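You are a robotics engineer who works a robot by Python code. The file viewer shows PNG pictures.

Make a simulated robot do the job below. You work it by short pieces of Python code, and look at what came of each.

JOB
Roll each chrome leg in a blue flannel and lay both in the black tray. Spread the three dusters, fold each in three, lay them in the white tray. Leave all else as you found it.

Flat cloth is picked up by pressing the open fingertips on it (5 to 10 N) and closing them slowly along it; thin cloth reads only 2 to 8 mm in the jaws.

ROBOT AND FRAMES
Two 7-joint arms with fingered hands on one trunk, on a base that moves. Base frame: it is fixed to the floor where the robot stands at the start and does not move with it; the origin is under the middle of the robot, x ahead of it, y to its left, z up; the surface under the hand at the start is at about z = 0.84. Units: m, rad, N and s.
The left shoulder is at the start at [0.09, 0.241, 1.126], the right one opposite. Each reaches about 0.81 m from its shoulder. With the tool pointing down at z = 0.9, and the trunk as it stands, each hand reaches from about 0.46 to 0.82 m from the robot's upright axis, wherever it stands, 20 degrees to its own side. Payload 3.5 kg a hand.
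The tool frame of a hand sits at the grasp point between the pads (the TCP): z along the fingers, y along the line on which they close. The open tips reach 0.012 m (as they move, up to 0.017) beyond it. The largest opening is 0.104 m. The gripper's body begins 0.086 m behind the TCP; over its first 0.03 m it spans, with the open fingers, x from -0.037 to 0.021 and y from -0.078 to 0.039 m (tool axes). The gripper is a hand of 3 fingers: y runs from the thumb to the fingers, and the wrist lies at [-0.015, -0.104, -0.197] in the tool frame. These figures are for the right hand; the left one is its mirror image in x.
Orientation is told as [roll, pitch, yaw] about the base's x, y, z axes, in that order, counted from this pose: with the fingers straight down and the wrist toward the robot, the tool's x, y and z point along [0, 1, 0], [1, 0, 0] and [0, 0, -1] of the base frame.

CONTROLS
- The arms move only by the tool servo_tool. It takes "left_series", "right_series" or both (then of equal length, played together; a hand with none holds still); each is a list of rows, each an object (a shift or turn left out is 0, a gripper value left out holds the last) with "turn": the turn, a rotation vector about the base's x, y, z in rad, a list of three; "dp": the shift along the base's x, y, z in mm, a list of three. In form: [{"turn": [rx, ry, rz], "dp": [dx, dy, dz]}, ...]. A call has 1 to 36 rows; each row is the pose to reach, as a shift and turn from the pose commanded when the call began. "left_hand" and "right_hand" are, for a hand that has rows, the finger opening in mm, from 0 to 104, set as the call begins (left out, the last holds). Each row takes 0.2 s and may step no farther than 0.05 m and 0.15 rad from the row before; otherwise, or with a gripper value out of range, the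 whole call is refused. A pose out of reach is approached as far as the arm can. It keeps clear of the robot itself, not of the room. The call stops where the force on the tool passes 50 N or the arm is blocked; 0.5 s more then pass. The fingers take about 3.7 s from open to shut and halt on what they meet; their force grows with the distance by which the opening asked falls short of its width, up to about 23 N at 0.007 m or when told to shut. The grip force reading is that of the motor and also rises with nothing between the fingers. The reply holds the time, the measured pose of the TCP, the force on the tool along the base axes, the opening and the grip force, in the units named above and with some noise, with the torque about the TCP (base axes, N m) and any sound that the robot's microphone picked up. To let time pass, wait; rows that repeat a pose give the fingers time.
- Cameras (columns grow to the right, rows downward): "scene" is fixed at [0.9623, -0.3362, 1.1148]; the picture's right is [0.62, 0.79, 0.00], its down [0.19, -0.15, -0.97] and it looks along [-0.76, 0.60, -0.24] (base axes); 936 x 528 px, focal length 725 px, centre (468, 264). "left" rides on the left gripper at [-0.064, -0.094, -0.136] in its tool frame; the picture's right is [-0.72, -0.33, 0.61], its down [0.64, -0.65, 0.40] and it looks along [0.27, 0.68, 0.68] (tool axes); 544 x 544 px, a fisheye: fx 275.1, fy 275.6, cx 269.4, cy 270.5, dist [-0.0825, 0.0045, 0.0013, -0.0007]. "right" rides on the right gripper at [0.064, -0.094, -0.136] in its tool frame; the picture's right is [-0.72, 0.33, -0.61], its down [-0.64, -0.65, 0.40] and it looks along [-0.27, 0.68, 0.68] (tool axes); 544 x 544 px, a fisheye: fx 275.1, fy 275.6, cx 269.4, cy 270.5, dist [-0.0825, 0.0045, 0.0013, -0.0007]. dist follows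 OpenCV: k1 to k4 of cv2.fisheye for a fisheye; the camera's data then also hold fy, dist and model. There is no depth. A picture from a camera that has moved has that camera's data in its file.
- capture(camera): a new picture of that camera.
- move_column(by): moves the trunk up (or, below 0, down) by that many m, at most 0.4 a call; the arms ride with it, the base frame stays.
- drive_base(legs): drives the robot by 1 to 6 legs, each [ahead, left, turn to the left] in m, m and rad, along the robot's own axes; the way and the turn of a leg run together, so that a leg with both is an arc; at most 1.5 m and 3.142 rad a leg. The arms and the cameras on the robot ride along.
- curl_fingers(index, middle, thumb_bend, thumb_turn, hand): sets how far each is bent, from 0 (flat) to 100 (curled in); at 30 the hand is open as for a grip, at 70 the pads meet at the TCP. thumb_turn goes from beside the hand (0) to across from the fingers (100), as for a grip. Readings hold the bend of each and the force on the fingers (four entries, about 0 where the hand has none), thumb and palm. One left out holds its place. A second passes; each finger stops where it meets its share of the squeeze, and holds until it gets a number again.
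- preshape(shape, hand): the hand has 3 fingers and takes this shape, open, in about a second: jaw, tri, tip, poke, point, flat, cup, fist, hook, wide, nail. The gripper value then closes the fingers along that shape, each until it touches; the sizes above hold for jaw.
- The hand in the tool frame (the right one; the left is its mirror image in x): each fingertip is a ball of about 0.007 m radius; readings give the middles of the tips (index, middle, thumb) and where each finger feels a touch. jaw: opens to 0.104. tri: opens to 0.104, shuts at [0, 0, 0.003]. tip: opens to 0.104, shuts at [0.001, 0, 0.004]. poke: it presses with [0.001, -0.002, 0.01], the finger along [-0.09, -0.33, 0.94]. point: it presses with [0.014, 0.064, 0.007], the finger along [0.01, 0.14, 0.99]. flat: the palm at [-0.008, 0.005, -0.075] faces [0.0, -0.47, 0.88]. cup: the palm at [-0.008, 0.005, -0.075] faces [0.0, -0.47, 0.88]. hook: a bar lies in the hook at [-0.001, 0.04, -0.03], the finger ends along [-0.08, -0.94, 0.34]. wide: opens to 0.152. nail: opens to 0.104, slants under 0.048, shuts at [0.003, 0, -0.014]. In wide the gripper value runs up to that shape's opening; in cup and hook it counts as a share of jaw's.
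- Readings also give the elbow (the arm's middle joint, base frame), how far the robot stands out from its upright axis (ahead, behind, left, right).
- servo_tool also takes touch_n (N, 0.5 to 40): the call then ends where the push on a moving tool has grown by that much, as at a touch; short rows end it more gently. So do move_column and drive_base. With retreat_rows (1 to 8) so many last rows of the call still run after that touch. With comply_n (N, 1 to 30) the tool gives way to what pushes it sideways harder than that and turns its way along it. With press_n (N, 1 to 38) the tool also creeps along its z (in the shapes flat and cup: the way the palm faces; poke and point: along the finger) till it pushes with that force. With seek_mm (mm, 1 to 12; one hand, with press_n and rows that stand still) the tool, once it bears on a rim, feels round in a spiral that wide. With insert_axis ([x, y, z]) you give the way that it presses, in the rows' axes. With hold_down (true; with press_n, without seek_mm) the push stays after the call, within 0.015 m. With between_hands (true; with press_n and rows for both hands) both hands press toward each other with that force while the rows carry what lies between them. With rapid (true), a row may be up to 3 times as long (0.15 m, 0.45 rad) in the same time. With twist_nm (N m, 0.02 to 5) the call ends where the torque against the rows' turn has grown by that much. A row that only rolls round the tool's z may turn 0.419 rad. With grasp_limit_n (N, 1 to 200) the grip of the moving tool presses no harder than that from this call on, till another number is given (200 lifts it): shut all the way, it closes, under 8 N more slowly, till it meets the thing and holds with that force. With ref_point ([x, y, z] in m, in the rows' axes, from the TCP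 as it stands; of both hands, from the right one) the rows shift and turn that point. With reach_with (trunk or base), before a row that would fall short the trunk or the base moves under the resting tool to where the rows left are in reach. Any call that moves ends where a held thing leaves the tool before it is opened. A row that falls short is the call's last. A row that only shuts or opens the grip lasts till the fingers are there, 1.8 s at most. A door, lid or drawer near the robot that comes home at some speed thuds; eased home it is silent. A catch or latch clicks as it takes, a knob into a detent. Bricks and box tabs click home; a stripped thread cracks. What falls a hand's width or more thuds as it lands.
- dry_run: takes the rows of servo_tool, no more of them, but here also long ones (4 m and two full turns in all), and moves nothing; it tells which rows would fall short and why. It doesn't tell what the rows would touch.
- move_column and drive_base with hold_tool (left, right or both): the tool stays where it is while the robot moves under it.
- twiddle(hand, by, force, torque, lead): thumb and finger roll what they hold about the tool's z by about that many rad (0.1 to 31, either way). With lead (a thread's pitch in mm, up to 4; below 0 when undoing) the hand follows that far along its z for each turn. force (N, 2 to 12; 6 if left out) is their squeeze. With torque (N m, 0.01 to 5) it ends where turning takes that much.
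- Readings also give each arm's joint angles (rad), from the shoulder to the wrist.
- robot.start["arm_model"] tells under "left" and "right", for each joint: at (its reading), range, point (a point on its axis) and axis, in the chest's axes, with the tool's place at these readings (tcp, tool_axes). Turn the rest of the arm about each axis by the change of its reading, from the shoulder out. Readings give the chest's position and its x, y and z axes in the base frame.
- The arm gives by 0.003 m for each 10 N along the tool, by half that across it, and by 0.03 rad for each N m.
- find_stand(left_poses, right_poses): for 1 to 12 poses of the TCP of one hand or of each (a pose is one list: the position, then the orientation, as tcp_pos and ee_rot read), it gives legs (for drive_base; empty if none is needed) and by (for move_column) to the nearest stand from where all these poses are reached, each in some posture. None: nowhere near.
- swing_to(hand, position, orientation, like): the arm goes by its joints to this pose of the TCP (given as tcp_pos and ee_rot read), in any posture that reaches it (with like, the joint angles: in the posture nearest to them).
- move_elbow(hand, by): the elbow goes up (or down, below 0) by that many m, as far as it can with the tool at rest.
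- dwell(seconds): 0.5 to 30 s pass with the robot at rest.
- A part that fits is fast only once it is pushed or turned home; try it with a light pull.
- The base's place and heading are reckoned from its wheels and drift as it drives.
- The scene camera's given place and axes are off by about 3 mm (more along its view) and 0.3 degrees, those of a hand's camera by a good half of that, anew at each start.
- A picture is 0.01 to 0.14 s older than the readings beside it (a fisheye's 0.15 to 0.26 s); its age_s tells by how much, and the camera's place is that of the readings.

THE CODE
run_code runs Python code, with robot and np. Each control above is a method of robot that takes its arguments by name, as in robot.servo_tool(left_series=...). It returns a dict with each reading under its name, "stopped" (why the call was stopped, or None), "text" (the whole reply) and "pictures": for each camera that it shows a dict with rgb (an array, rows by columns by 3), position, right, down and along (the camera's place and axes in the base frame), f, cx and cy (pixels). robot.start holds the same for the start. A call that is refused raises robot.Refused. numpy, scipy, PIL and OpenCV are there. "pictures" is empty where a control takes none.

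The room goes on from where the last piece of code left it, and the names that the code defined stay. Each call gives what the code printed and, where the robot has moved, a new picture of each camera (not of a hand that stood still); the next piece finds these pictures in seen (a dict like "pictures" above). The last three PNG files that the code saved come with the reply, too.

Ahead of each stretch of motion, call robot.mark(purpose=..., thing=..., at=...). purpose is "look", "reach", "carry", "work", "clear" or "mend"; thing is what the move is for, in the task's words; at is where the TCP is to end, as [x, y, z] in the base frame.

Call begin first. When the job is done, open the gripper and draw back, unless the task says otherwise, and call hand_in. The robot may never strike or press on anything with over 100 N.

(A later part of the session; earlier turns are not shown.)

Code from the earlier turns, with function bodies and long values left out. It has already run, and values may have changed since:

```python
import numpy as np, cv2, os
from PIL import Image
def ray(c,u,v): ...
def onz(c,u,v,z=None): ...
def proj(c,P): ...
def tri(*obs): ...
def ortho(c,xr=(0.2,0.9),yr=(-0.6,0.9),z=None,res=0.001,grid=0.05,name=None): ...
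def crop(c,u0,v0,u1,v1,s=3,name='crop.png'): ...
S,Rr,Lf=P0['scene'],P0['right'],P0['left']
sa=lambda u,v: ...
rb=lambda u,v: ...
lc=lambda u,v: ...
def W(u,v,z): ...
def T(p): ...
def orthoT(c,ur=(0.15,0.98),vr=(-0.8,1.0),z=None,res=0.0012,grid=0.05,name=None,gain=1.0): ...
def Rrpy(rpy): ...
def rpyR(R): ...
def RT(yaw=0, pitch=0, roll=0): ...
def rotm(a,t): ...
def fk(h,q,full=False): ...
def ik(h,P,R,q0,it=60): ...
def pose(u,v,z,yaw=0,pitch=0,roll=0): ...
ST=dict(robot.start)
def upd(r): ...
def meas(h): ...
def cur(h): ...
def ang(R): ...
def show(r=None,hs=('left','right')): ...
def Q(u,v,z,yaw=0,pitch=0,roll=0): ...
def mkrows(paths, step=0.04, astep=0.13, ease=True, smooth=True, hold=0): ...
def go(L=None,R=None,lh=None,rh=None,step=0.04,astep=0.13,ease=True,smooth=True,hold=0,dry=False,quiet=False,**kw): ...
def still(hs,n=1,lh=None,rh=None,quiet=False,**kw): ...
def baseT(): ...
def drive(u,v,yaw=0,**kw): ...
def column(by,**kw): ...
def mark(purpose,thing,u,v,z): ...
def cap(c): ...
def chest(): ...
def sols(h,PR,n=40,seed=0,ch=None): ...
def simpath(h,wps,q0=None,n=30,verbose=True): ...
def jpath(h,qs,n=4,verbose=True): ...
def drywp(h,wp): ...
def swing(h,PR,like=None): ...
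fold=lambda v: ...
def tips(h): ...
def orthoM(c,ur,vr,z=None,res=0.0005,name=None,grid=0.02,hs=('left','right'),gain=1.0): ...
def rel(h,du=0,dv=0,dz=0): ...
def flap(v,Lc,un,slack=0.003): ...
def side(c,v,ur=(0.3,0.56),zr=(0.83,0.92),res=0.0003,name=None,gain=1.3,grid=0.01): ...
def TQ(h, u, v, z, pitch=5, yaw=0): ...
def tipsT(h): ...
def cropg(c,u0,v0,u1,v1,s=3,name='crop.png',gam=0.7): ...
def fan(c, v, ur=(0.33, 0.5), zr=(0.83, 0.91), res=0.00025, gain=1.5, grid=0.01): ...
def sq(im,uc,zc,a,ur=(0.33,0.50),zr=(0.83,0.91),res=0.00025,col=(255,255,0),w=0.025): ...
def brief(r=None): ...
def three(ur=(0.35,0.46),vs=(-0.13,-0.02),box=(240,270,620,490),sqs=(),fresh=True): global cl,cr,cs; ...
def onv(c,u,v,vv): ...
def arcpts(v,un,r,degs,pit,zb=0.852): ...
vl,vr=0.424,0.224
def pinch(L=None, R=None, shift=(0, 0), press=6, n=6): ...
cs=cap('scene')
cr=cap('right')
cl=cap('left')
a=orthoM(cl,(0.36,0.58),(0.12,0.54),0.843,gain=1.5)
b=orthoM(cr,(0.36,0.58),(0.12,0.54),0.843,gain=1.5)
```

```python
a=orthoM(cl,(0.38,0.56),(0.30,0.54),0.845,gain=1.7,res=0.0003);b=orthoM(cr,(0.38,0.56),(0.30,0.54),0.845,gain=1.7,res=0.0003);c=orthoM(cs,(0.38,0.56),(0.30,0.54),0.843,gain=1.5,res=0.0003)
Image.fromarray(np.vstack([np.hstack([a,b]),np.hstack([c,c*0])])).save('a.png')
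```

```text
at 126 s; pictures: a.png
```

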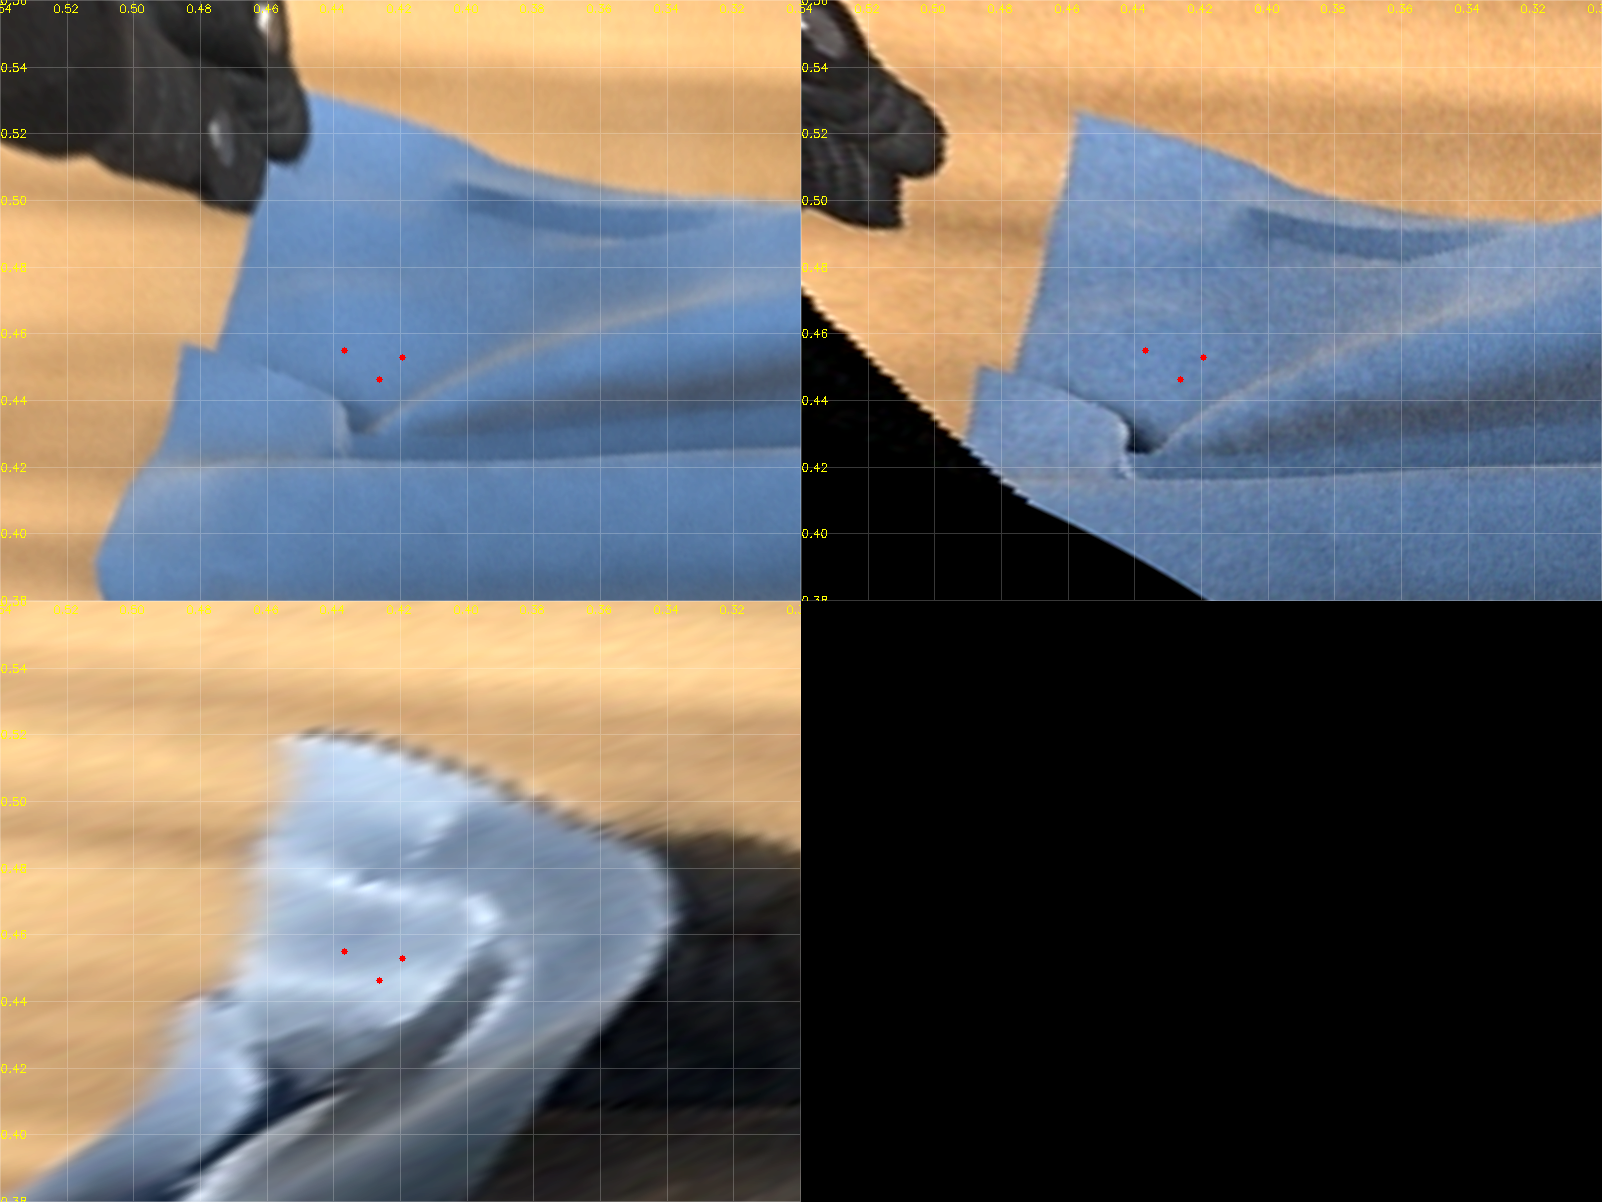

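```python
mark('mend','second blue flannel far edge',0.485,0.413,0.854)
go(L=[Q(0.478,0.416,0.895,-10,-2),Q(0.485,0.413,0.862,-14,0)],lh=33,step=0.014,hold=1,quiet=True)
pinch(Q(0.485,0.413,0.856,-14),None,(-0.003,0),press=8,n=7)
go(L=[Q(0.482,0.417,0.88,-9,-1),Q(0.468,0.423,0.905,-4,-3),Q(0.45,0.426,0.921,0,-6)],step=0.014,hold=1)
cs=cap('scene');cropg(cs,430,200,730,350,4,'b.png');cr=cap('right');cl=cap('left')
a=cropg(cl,150,100,544,480,2,None);b=cropg(cr,0,100,394,480,2,None);Image.fromarray(np.hstack([a,b])).save('c.png')
```

```text
L uvz [0.4836 0.4136 0.8544] ypr [-13.8  -0.3   0.1] F [ 0.8 -0.8  6.9] open 0.0 gf 22.7 ff [0.0, 0.0, 0.1, 0.0, 1.2, 0.0]
  | left joints allow a turn about the tool's z of: [1.571, -1.745]
  | stops so far: 1, the hardest at 85 N
L uvz [0.449  0.4266 0.9169] ypr [ 0.1 -5.5  0.1] F [ 0.5 -0.5  0.2] open 0.0 gf 22.7 ff [0.0, 0.0, 0.0, 0.0, 0.0, 0.0]
  | left joints allow a turn about the tool's z of: [3.142, -1.222]
  | stops so far: 1, the hardest at 85 N
at 135 s; pictures: scene, left, b.png, c.png
```

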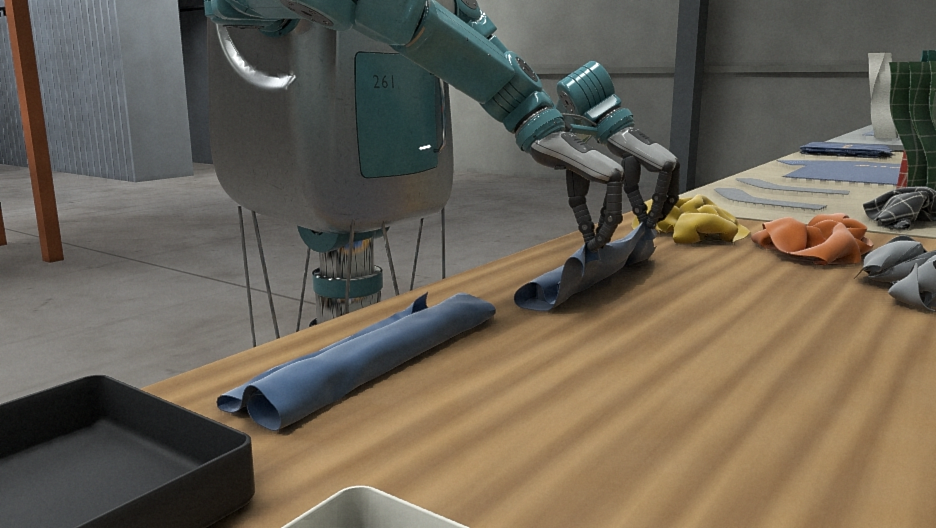

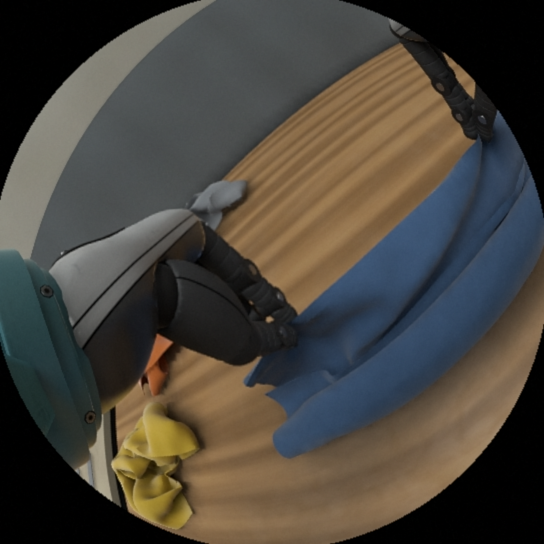

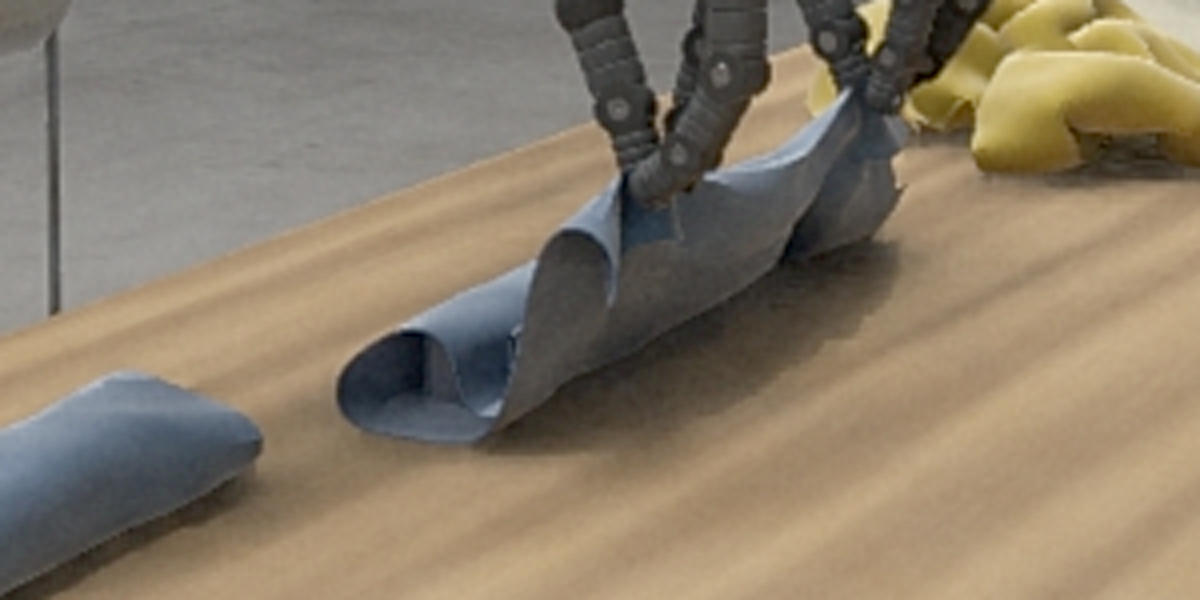

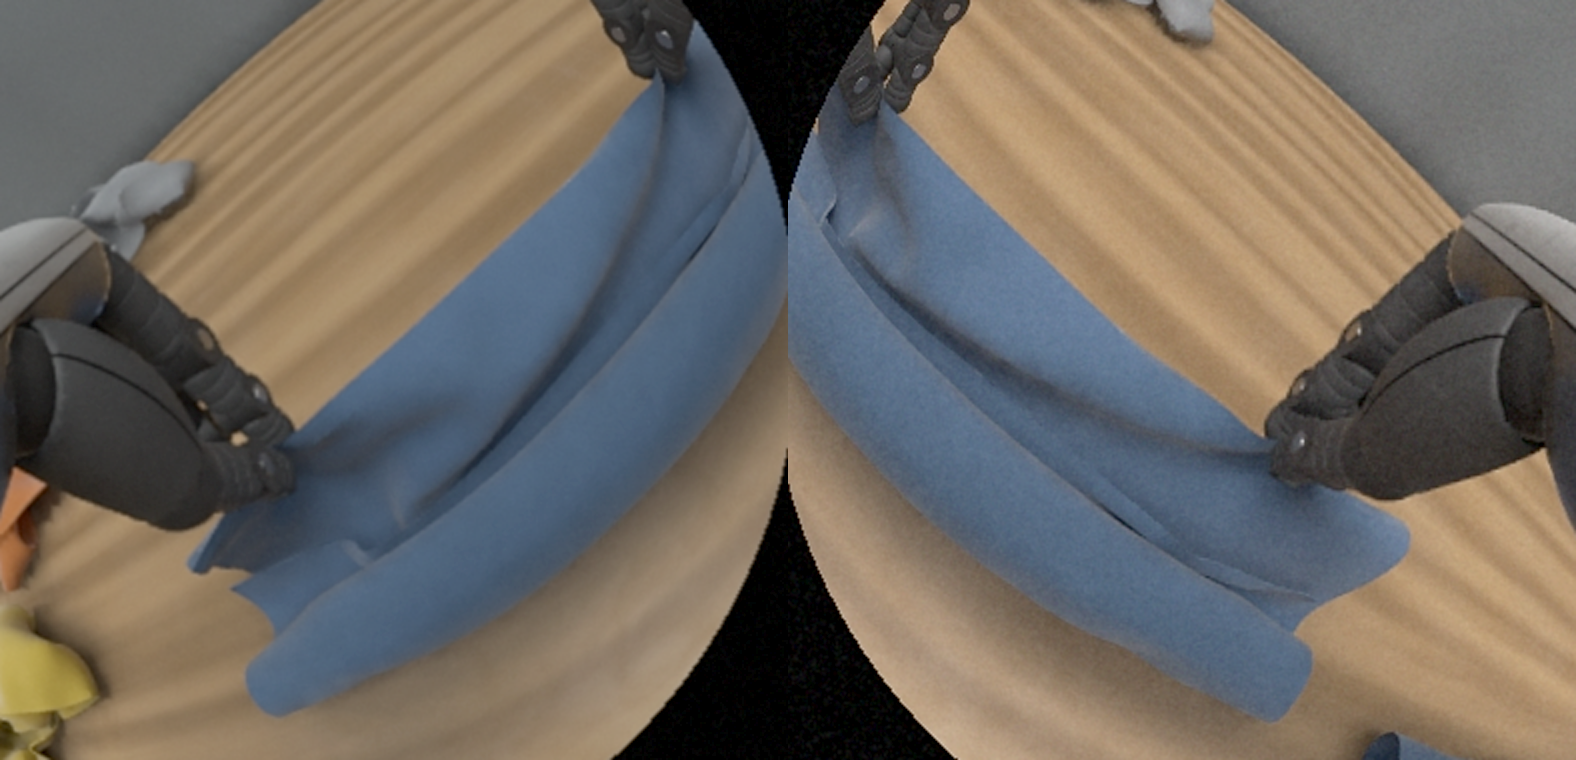

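```python
mark('work','second blue flannel',0.335,0.324,0.857)
vl2=0.426
go(L=[Q(0.415,vl2,0.932,0,-9),Q(0.378,vl2,0.916,0,-12),Q(0.352,vl2,0.890,0,-10),Q(0.337,vl2,0.87,0,-5),Q(0.333,vl2,0.858,0,0)],
   R=[Q(0.417,vr,0.933,0,-9),Q(0.379,vr,0.917,0,-12),Q(0.353,vr,0.890,0,-10),Q(0.339,vr,0.87,0,-5),Q(0.335,vr,0.857,0,0)],step=0.012,hold=1)
three(ur=(0.31,0.45),vs=(0.27,0.38),box=(430,200,730,350))
```

```text
L uvz [0.3316 0.4254 0.8615] ypr [ 0.1 -0.8  0.1] F [-2.8 -0.4 15.6] open 0.0 gf 22.5 ff [0.1, 3.7, 0.0, 0.1, 0.0, 0.0]
R uvz [0.3358 0.2235 0.8594] ypr [-0.1 -1.   0.1] F [-1.2 -1.  11.2] open 0.0 gf 22.4 ff [0.1, 1.6, 0.1, 0.1, 0.0, 0.0]
  | left joints allow a turn about the tool's z of: [4.363, -0.873]
  | right joints allow a turn about the tool's z of: [5.585, -1.222]
  | stops so far: 1, the hardest at 85 N
at 140 s; pictures: scene, right, left, a.png, b.png
```

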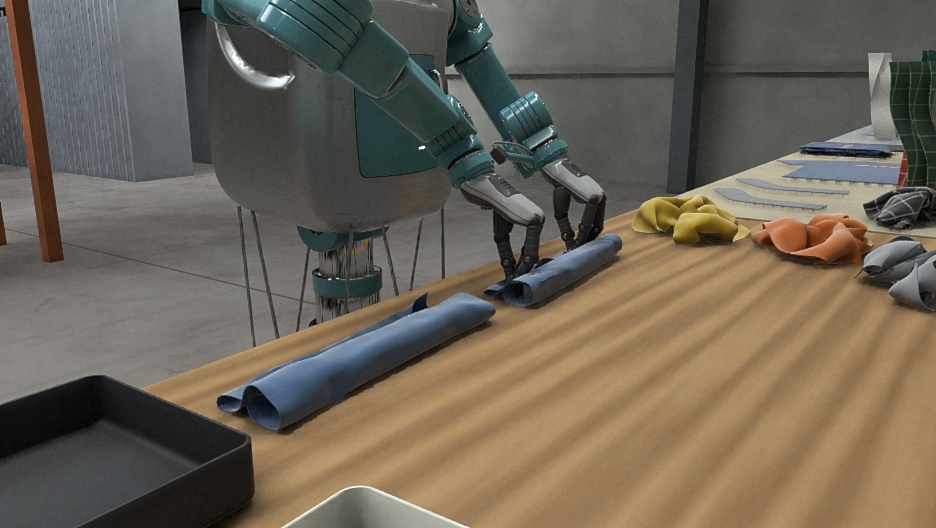

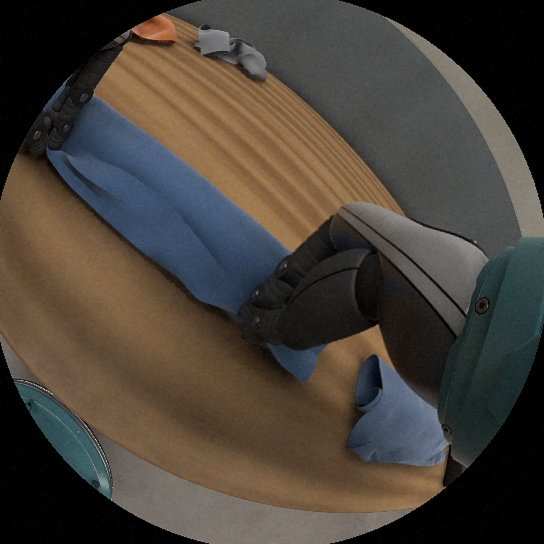

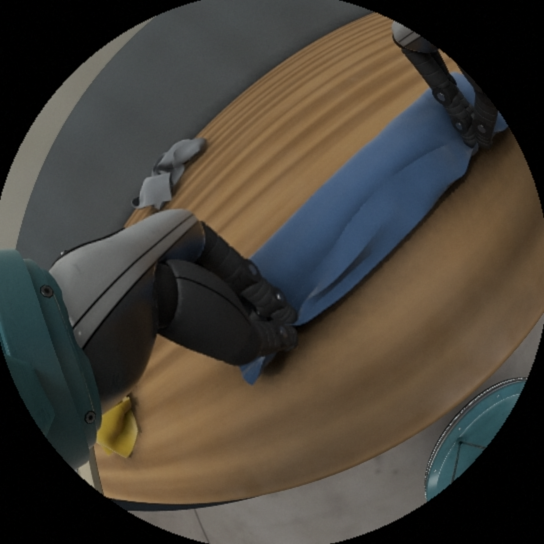

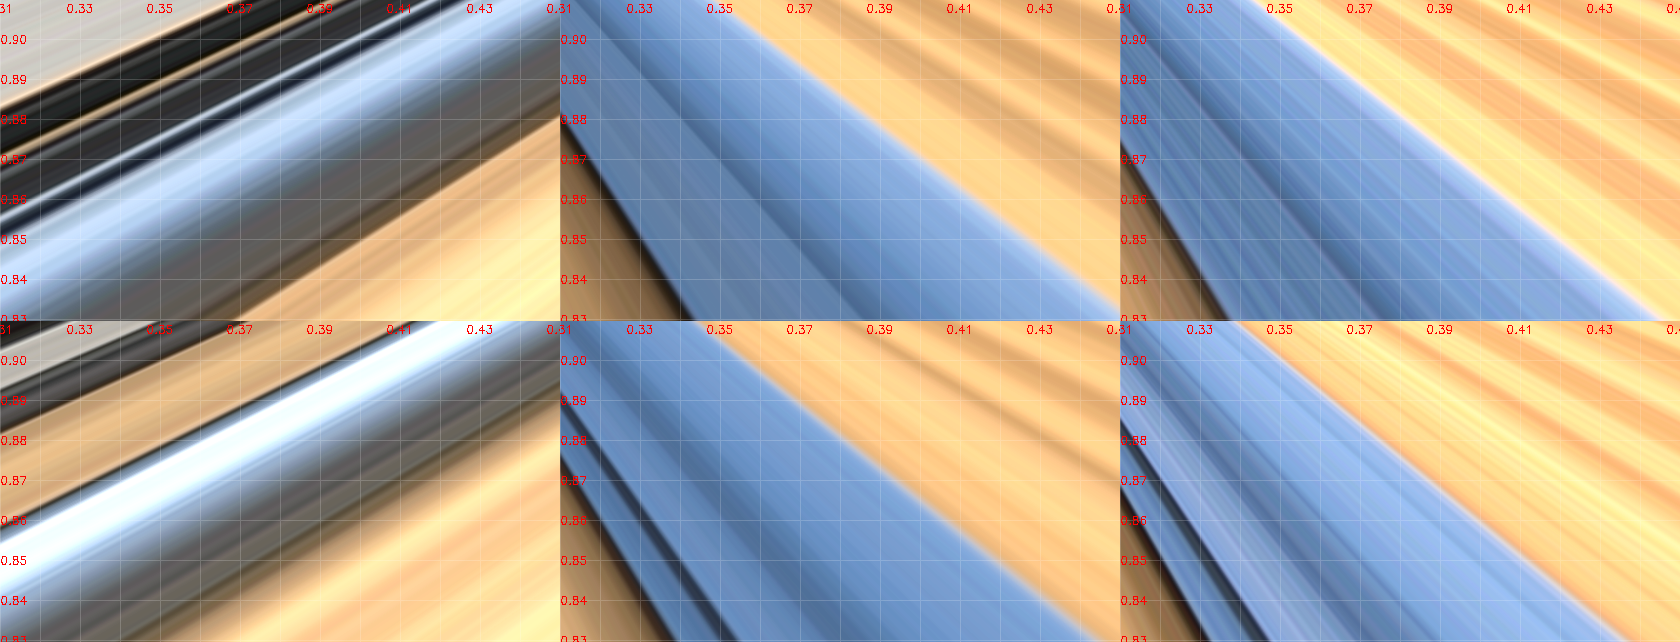

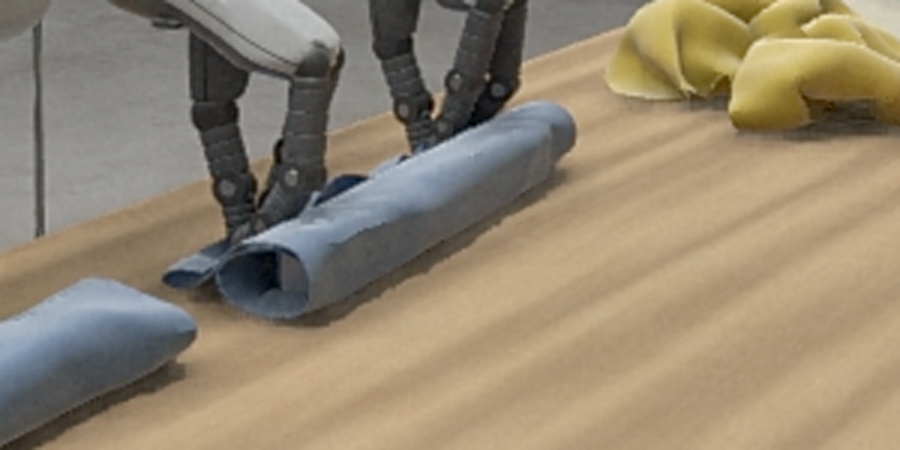

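```python
mark('clear','second blue flannel',0.29,0.324,0.90)
go(L=[Q(0.325,vl2,0.862,0,-3)],R=[Q(0.328,vr,0.860,0,-3)],step=0.004,ease=False,hold=1)
go(L=[Q(0.305,vl2,0.860,0,0),Q(0.288,vl2,0.861,0,2),Q(0.286,vl2,0.89,0,2)],R=[Q(0.308,vr,0.859,0,0),Q(0.291,vr,0.860,0,2),Q(0.289,vr,0.89,0,2)],lh=20,rh=20,step=0.007,ease=False,hold=1)
three(ur=(0.29,0.43),vs=(0.27,0.38),box=(430,200,730,350))
a=orthoM(cl,(0.26,0.46),(0.12,0.54),0.862,gain=1.5);b=orthoM(cr,(0.26,0.46),(0.12,0.54),0.862,gain=1.5)
Image.fromarray(np.hstack([a,b])).save('c.png')
```

```text
L uvz [0.3231 0.426  0.8596] ypr [ 0.2 -2.8 -0.1] F [-1.  -1.6  4. ] open 0.0 gf 22.9 ff [0.0, 0.3, 0.0, 0.0, 0.0, 0.0]
R uvz [0.328  0.2227 0.8578] ypr [-0.3 -3.1 -0.2] F [-0.7 -0.2  1.7] open 0.0 gf 23.4 ff [0.0, 0.1, 0.0, 0.0, 0.0, 0.1]
  | left joints allow a turn about the tool's z of: [4.538, -0.873]
  | right joints allow a turn about the tool's z of: [5.585, -1.396]
  | stops so far: 1, the hardest at 85 N
L uvz [0.285  0.4265 0.8862] ypr [0.3 2.2 0.2] F [-0.8 -0.5 -0.1] open 0.0217 gf 0.0 ff [0.0, 0.1, 0.1, 0.0, 0.0, 0.0]
R uvz [0.2896 0.2224 0.8872] ypr [ 0.1  1.9 -0.1] F [-0.4  0.2 -0.5] open 0.0216 gf 0.1 ff [0.0, 0.0, 0.1, 0.0, 0.0, 0.0]
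  | left joints allow a turn about the tool's z of: [4.538, -0.524]
  | right joints allow a turn about the tool's z of: [5.061, -1.222]
  | stops so far: 1, the hardest at 85 N
at 144 s; pictures: scene, right, left, a.png, b.png, c.png
```

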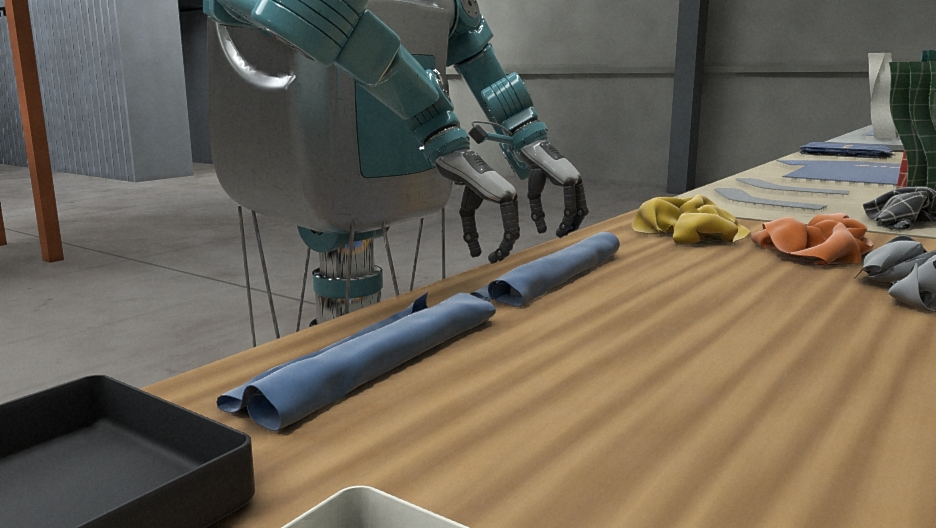

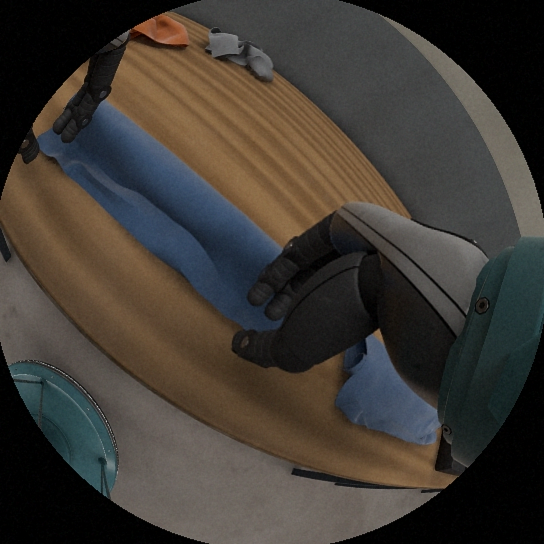

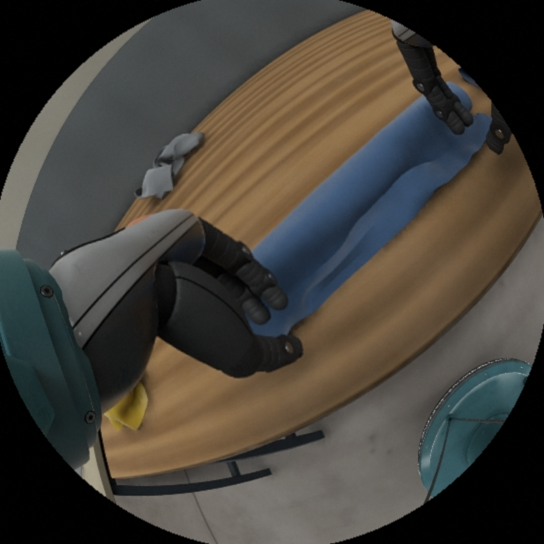

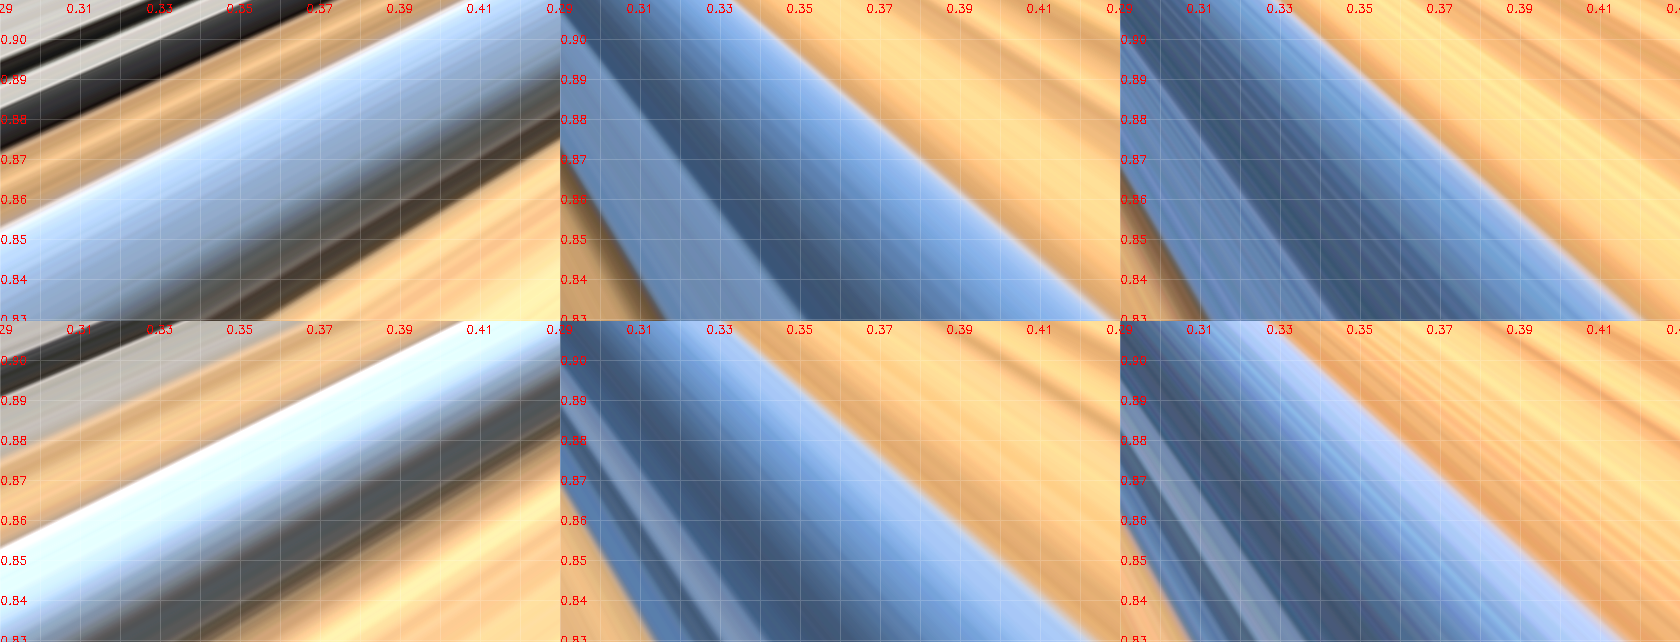

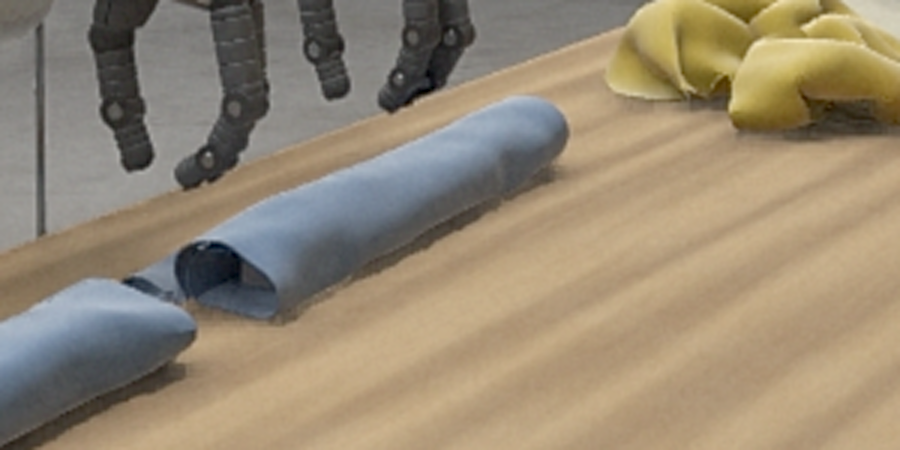

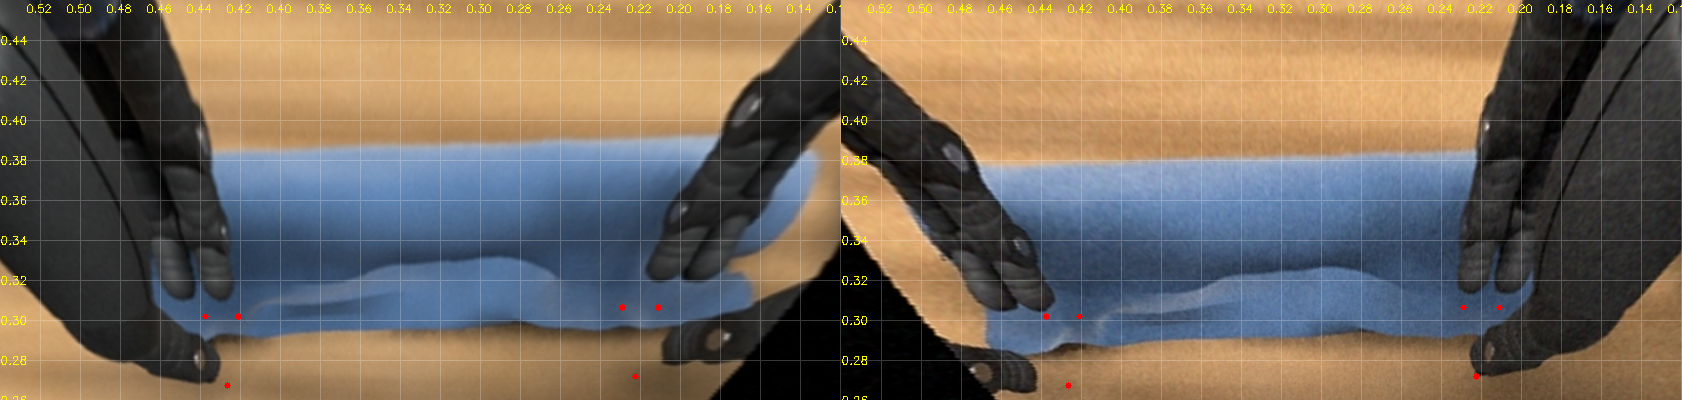

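```python
a=orthoT(cr,(-0.5,0.7),(-1.4,1.4),z=0.03,res=0.002,grid=0.1);b=orthoT(cl,(-0.5,0.7),(-1.4,1.4),z=0.03,res=0.002,grid=0.1)
Image.fromarray(np.vstack([a,b])).save('a.png')
orthoT(Rr,(-0.3,0.9),(-2.4,0.4),z=0.03,res=0.002,grid=0.1,name='b.png');print(ST['stands out'])
```

```text
[0.42, 0.24, 0.42, 0.44]
at 144 s; pictures: a.png, b.png
```

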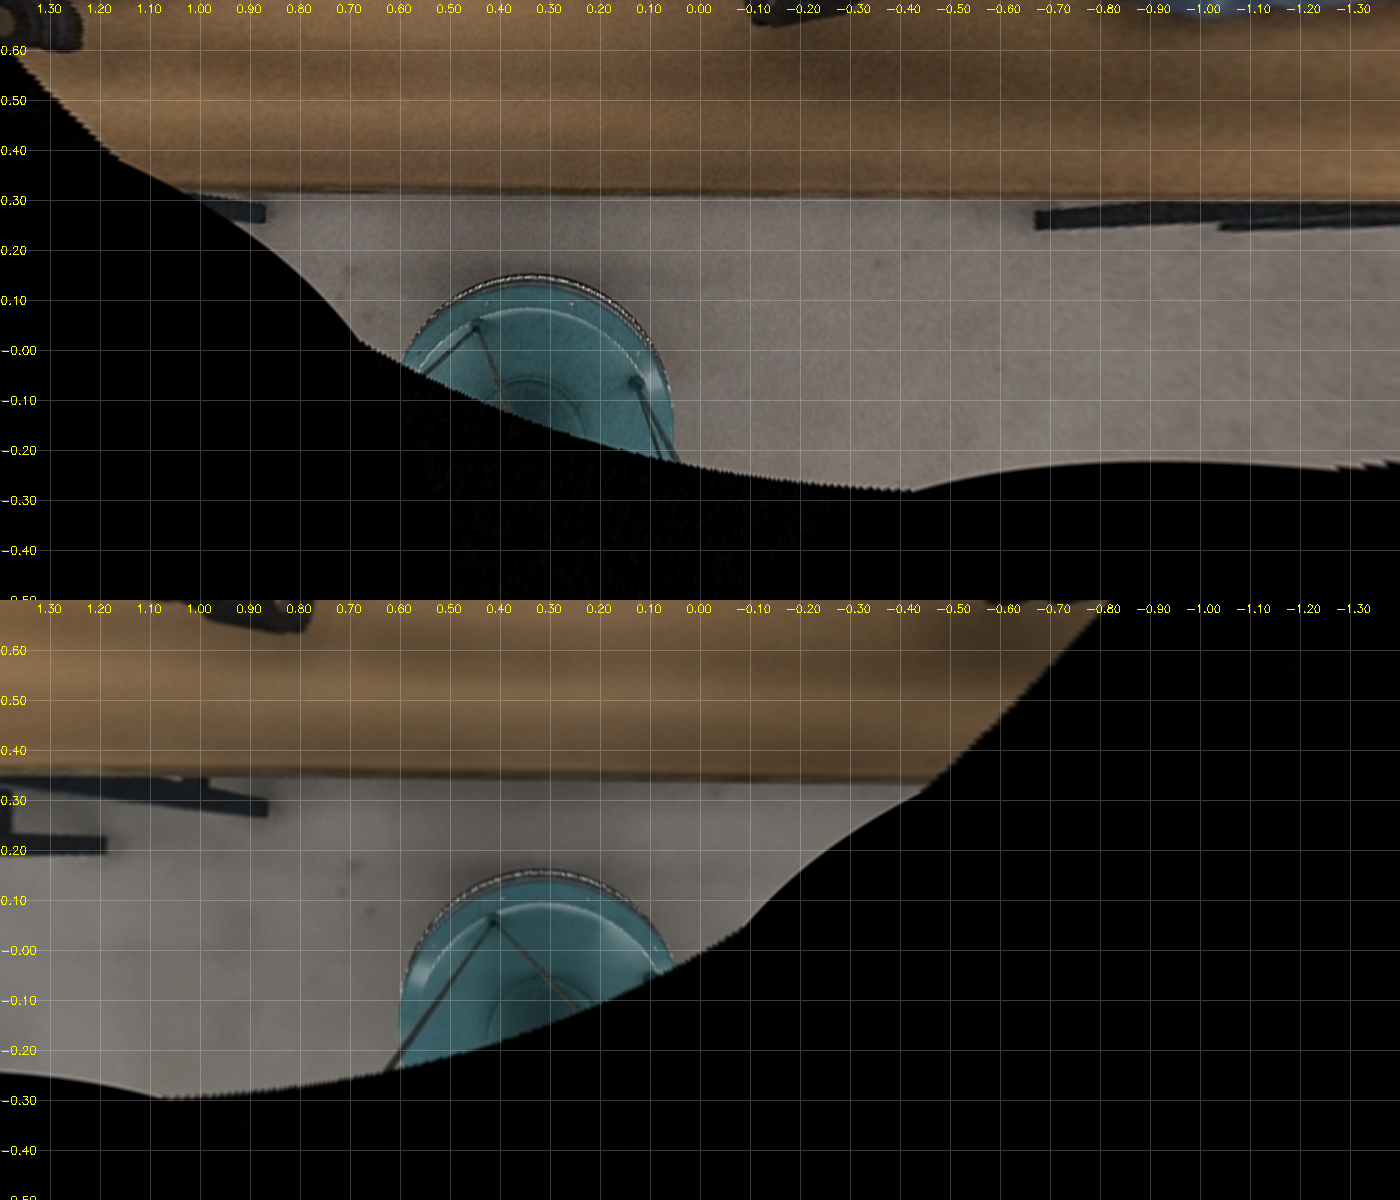

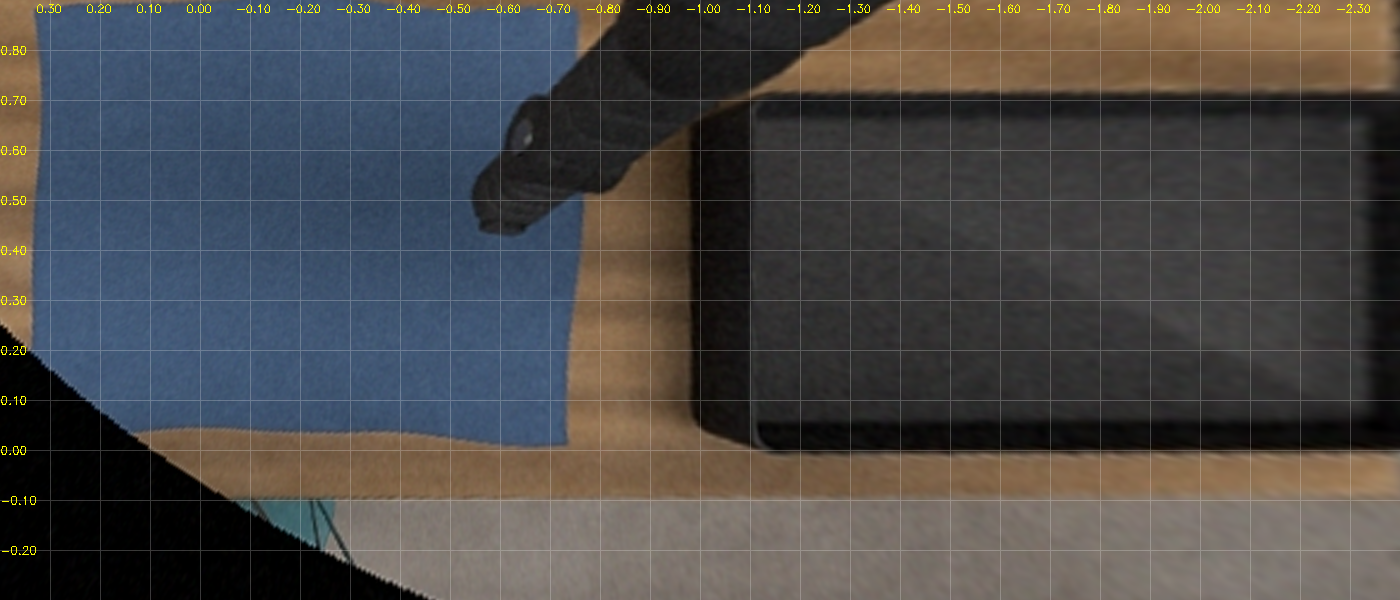

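```python
mark('reach','second rolled leg',0.357,0.322,0.863)
go(L=[Q(0.315,0.40,0.912,0,1),Q(0.356,0.322,0.905,1.5,0)],R=[Q(0.315,0.16,0.92,0,1),Q(0.36,0.06,0.925,0,0)],lh=56,rh=56,step=0.03,hold=1)
cl=cap('left');cr=cap('right');cs=cap('scene')
a=orthoM(cl,(0.26,0.46),(0.1,0.54),0.862,gain=1.5);b=orthoM(cr,(0.26,0.46),(-0.3,0.14),0.862,gain=1.5)
Image.fromarray(np.hstack([a,b])).save('c.png')
side(cs,0.196,ur=(0.29,0.42),zr=(0.82,0.90),res=0.00015,gain=2.2,name='a.png');
```

```text
L uvz [0.3547 0.3232 0.9006] ypr [1.8 0.4 0.1] F [-0.2 -0.8  0.3] open 0.0555 gf 0.0 ff [0.0, 0.0, 0.0, 0.0, 0.0, 0.1]
R uvz [0.3608 0.0585 0.9213] ypr [ 0.  -0.2 -0.1] F [ 0.4 -0.  -0.9] open 0.0548 gf 0.1 ff [0.1, 0.1, 0.0, 0.1, 0.1, 0.0]
  | left joints allow a turn about the tool's z of: [4.014, -0.349]
  | right joints allow a turn about the tool's z of: [5.411, -0.698]
  | stops so far: 1, the hardest at 85 N
at 146 s; pictures: scene, right, left, c.png, a.png
```

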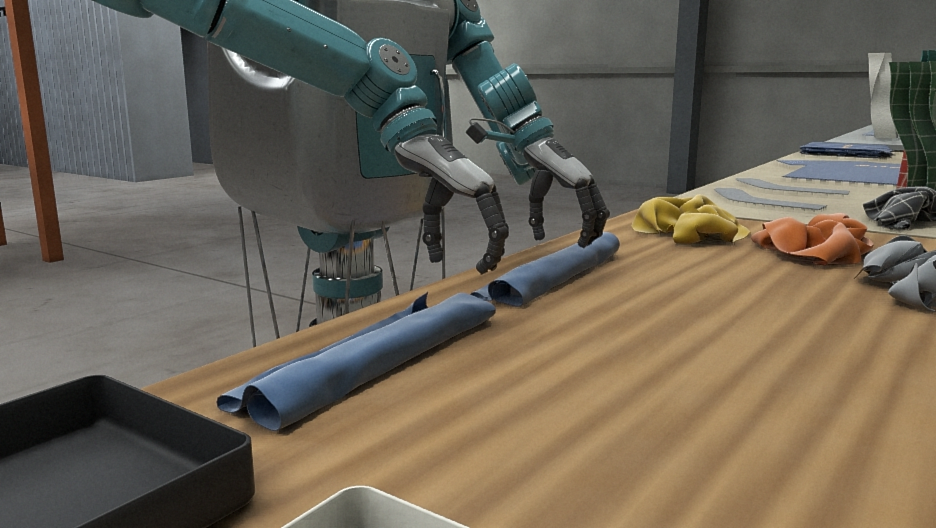

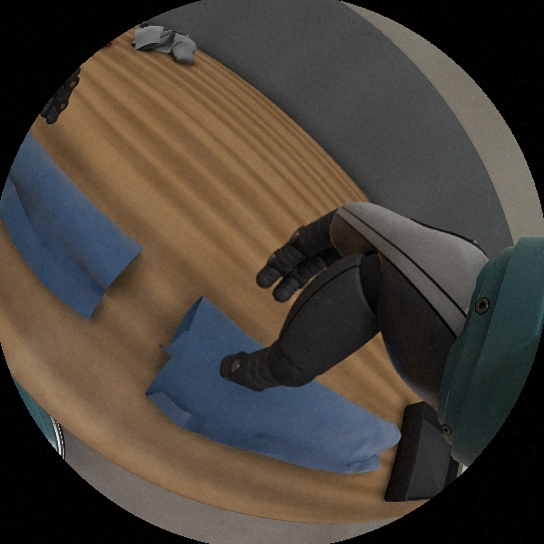

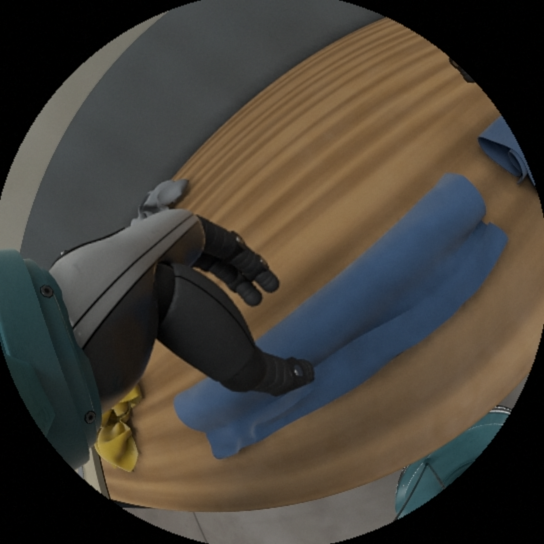

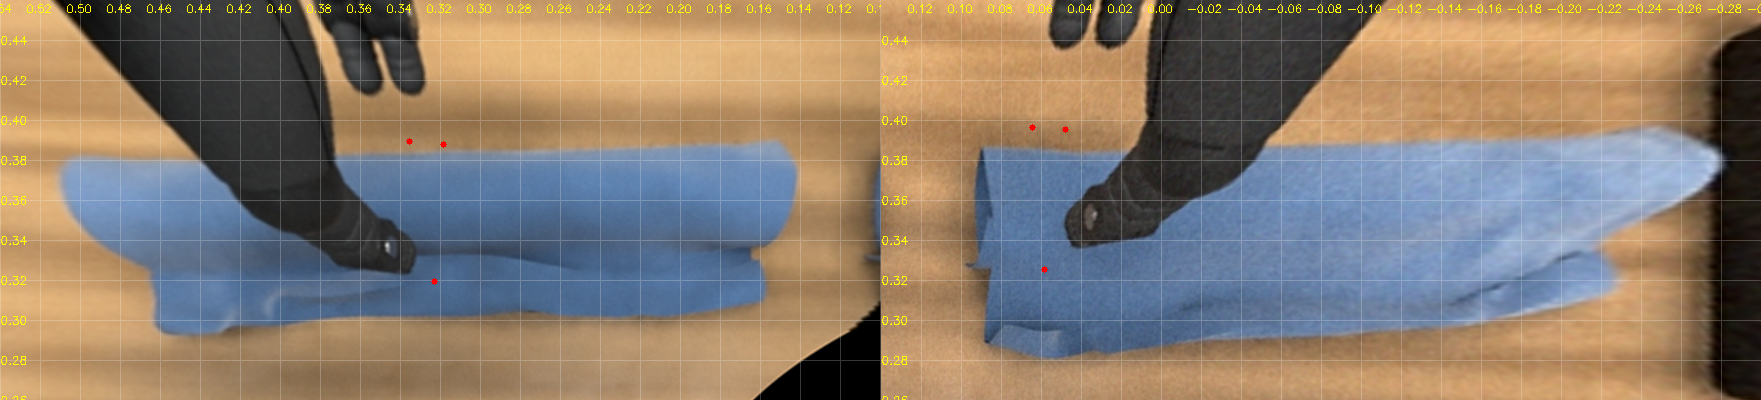

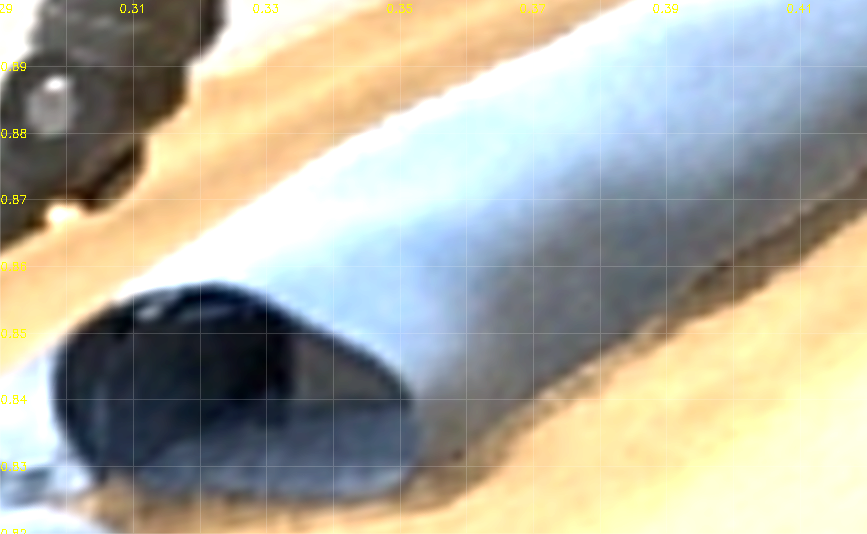

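```python
go(L=[Q(0.361,0.323,0.885,1.5),Q(0.361,0.323,0.866,1.5)],lh=48,step=0.008,touch_n=6)
still(['left'],1,lh=0,grasp_limit_n=16)
print(tipsT('left'))
mark('carry','second rolled leg',0.40,0.45,0.93)
go(L=[rel('left',0,0,0.02),Q(0.375,0.335,0.925,1,-6)],step=0.014,hold=2)
cl=cap('left');cr=cap('right');cs=cap('scene');cropg(cs,430,150,730,330,4,'b.png');
```

```text
L uvz [0.3599 0.3236 0.8614] ypr [1.8 0.4 0.1] F [-0.6 -0.5  0.7] open 0.048 gf 0.0 ff [0.1, 0.1, 0.0, 0.0, 0.0, 0.1]
  | left joints allow a turn about the tool's z of: [3.491, -0.698]
  | stops so far: 1, the hardest at 85 N
L uvz [0.3599 0.3233 0.8625] ypr [1.8 0.3 0. ] F [ 8.8 -0.7  3.5] open 0.0221 gf 16.2 ff [0.5, 0.3, 0.0, 0.1, 0.1, 0.1]
  | left joints allow a turn about the tool's z of: [3.491, -0.698]
  | stops so far: 1, the hardest at 85 N
[[0.3772 0.3195 0.8584]
 [0.3765 0.3354 0.8589]
 [0.3339 0.3223 0.8598]]
L uvz [0.3739 0.3357 0.9207] ypr [ 1.3 -5.4  0.1] F [-0.3 -1.4 -3.2] open 0.0215 gf 16.1 ff [0.3, 0.4, 0.1, 0.0, 0.6, 0.1]
  | left joints allow a turn about the tool's z of: [4.189, -0.524]
  | stops so far: 1, the hardest at 85 N
at 154 s; pictures: scene, left, b.png
```

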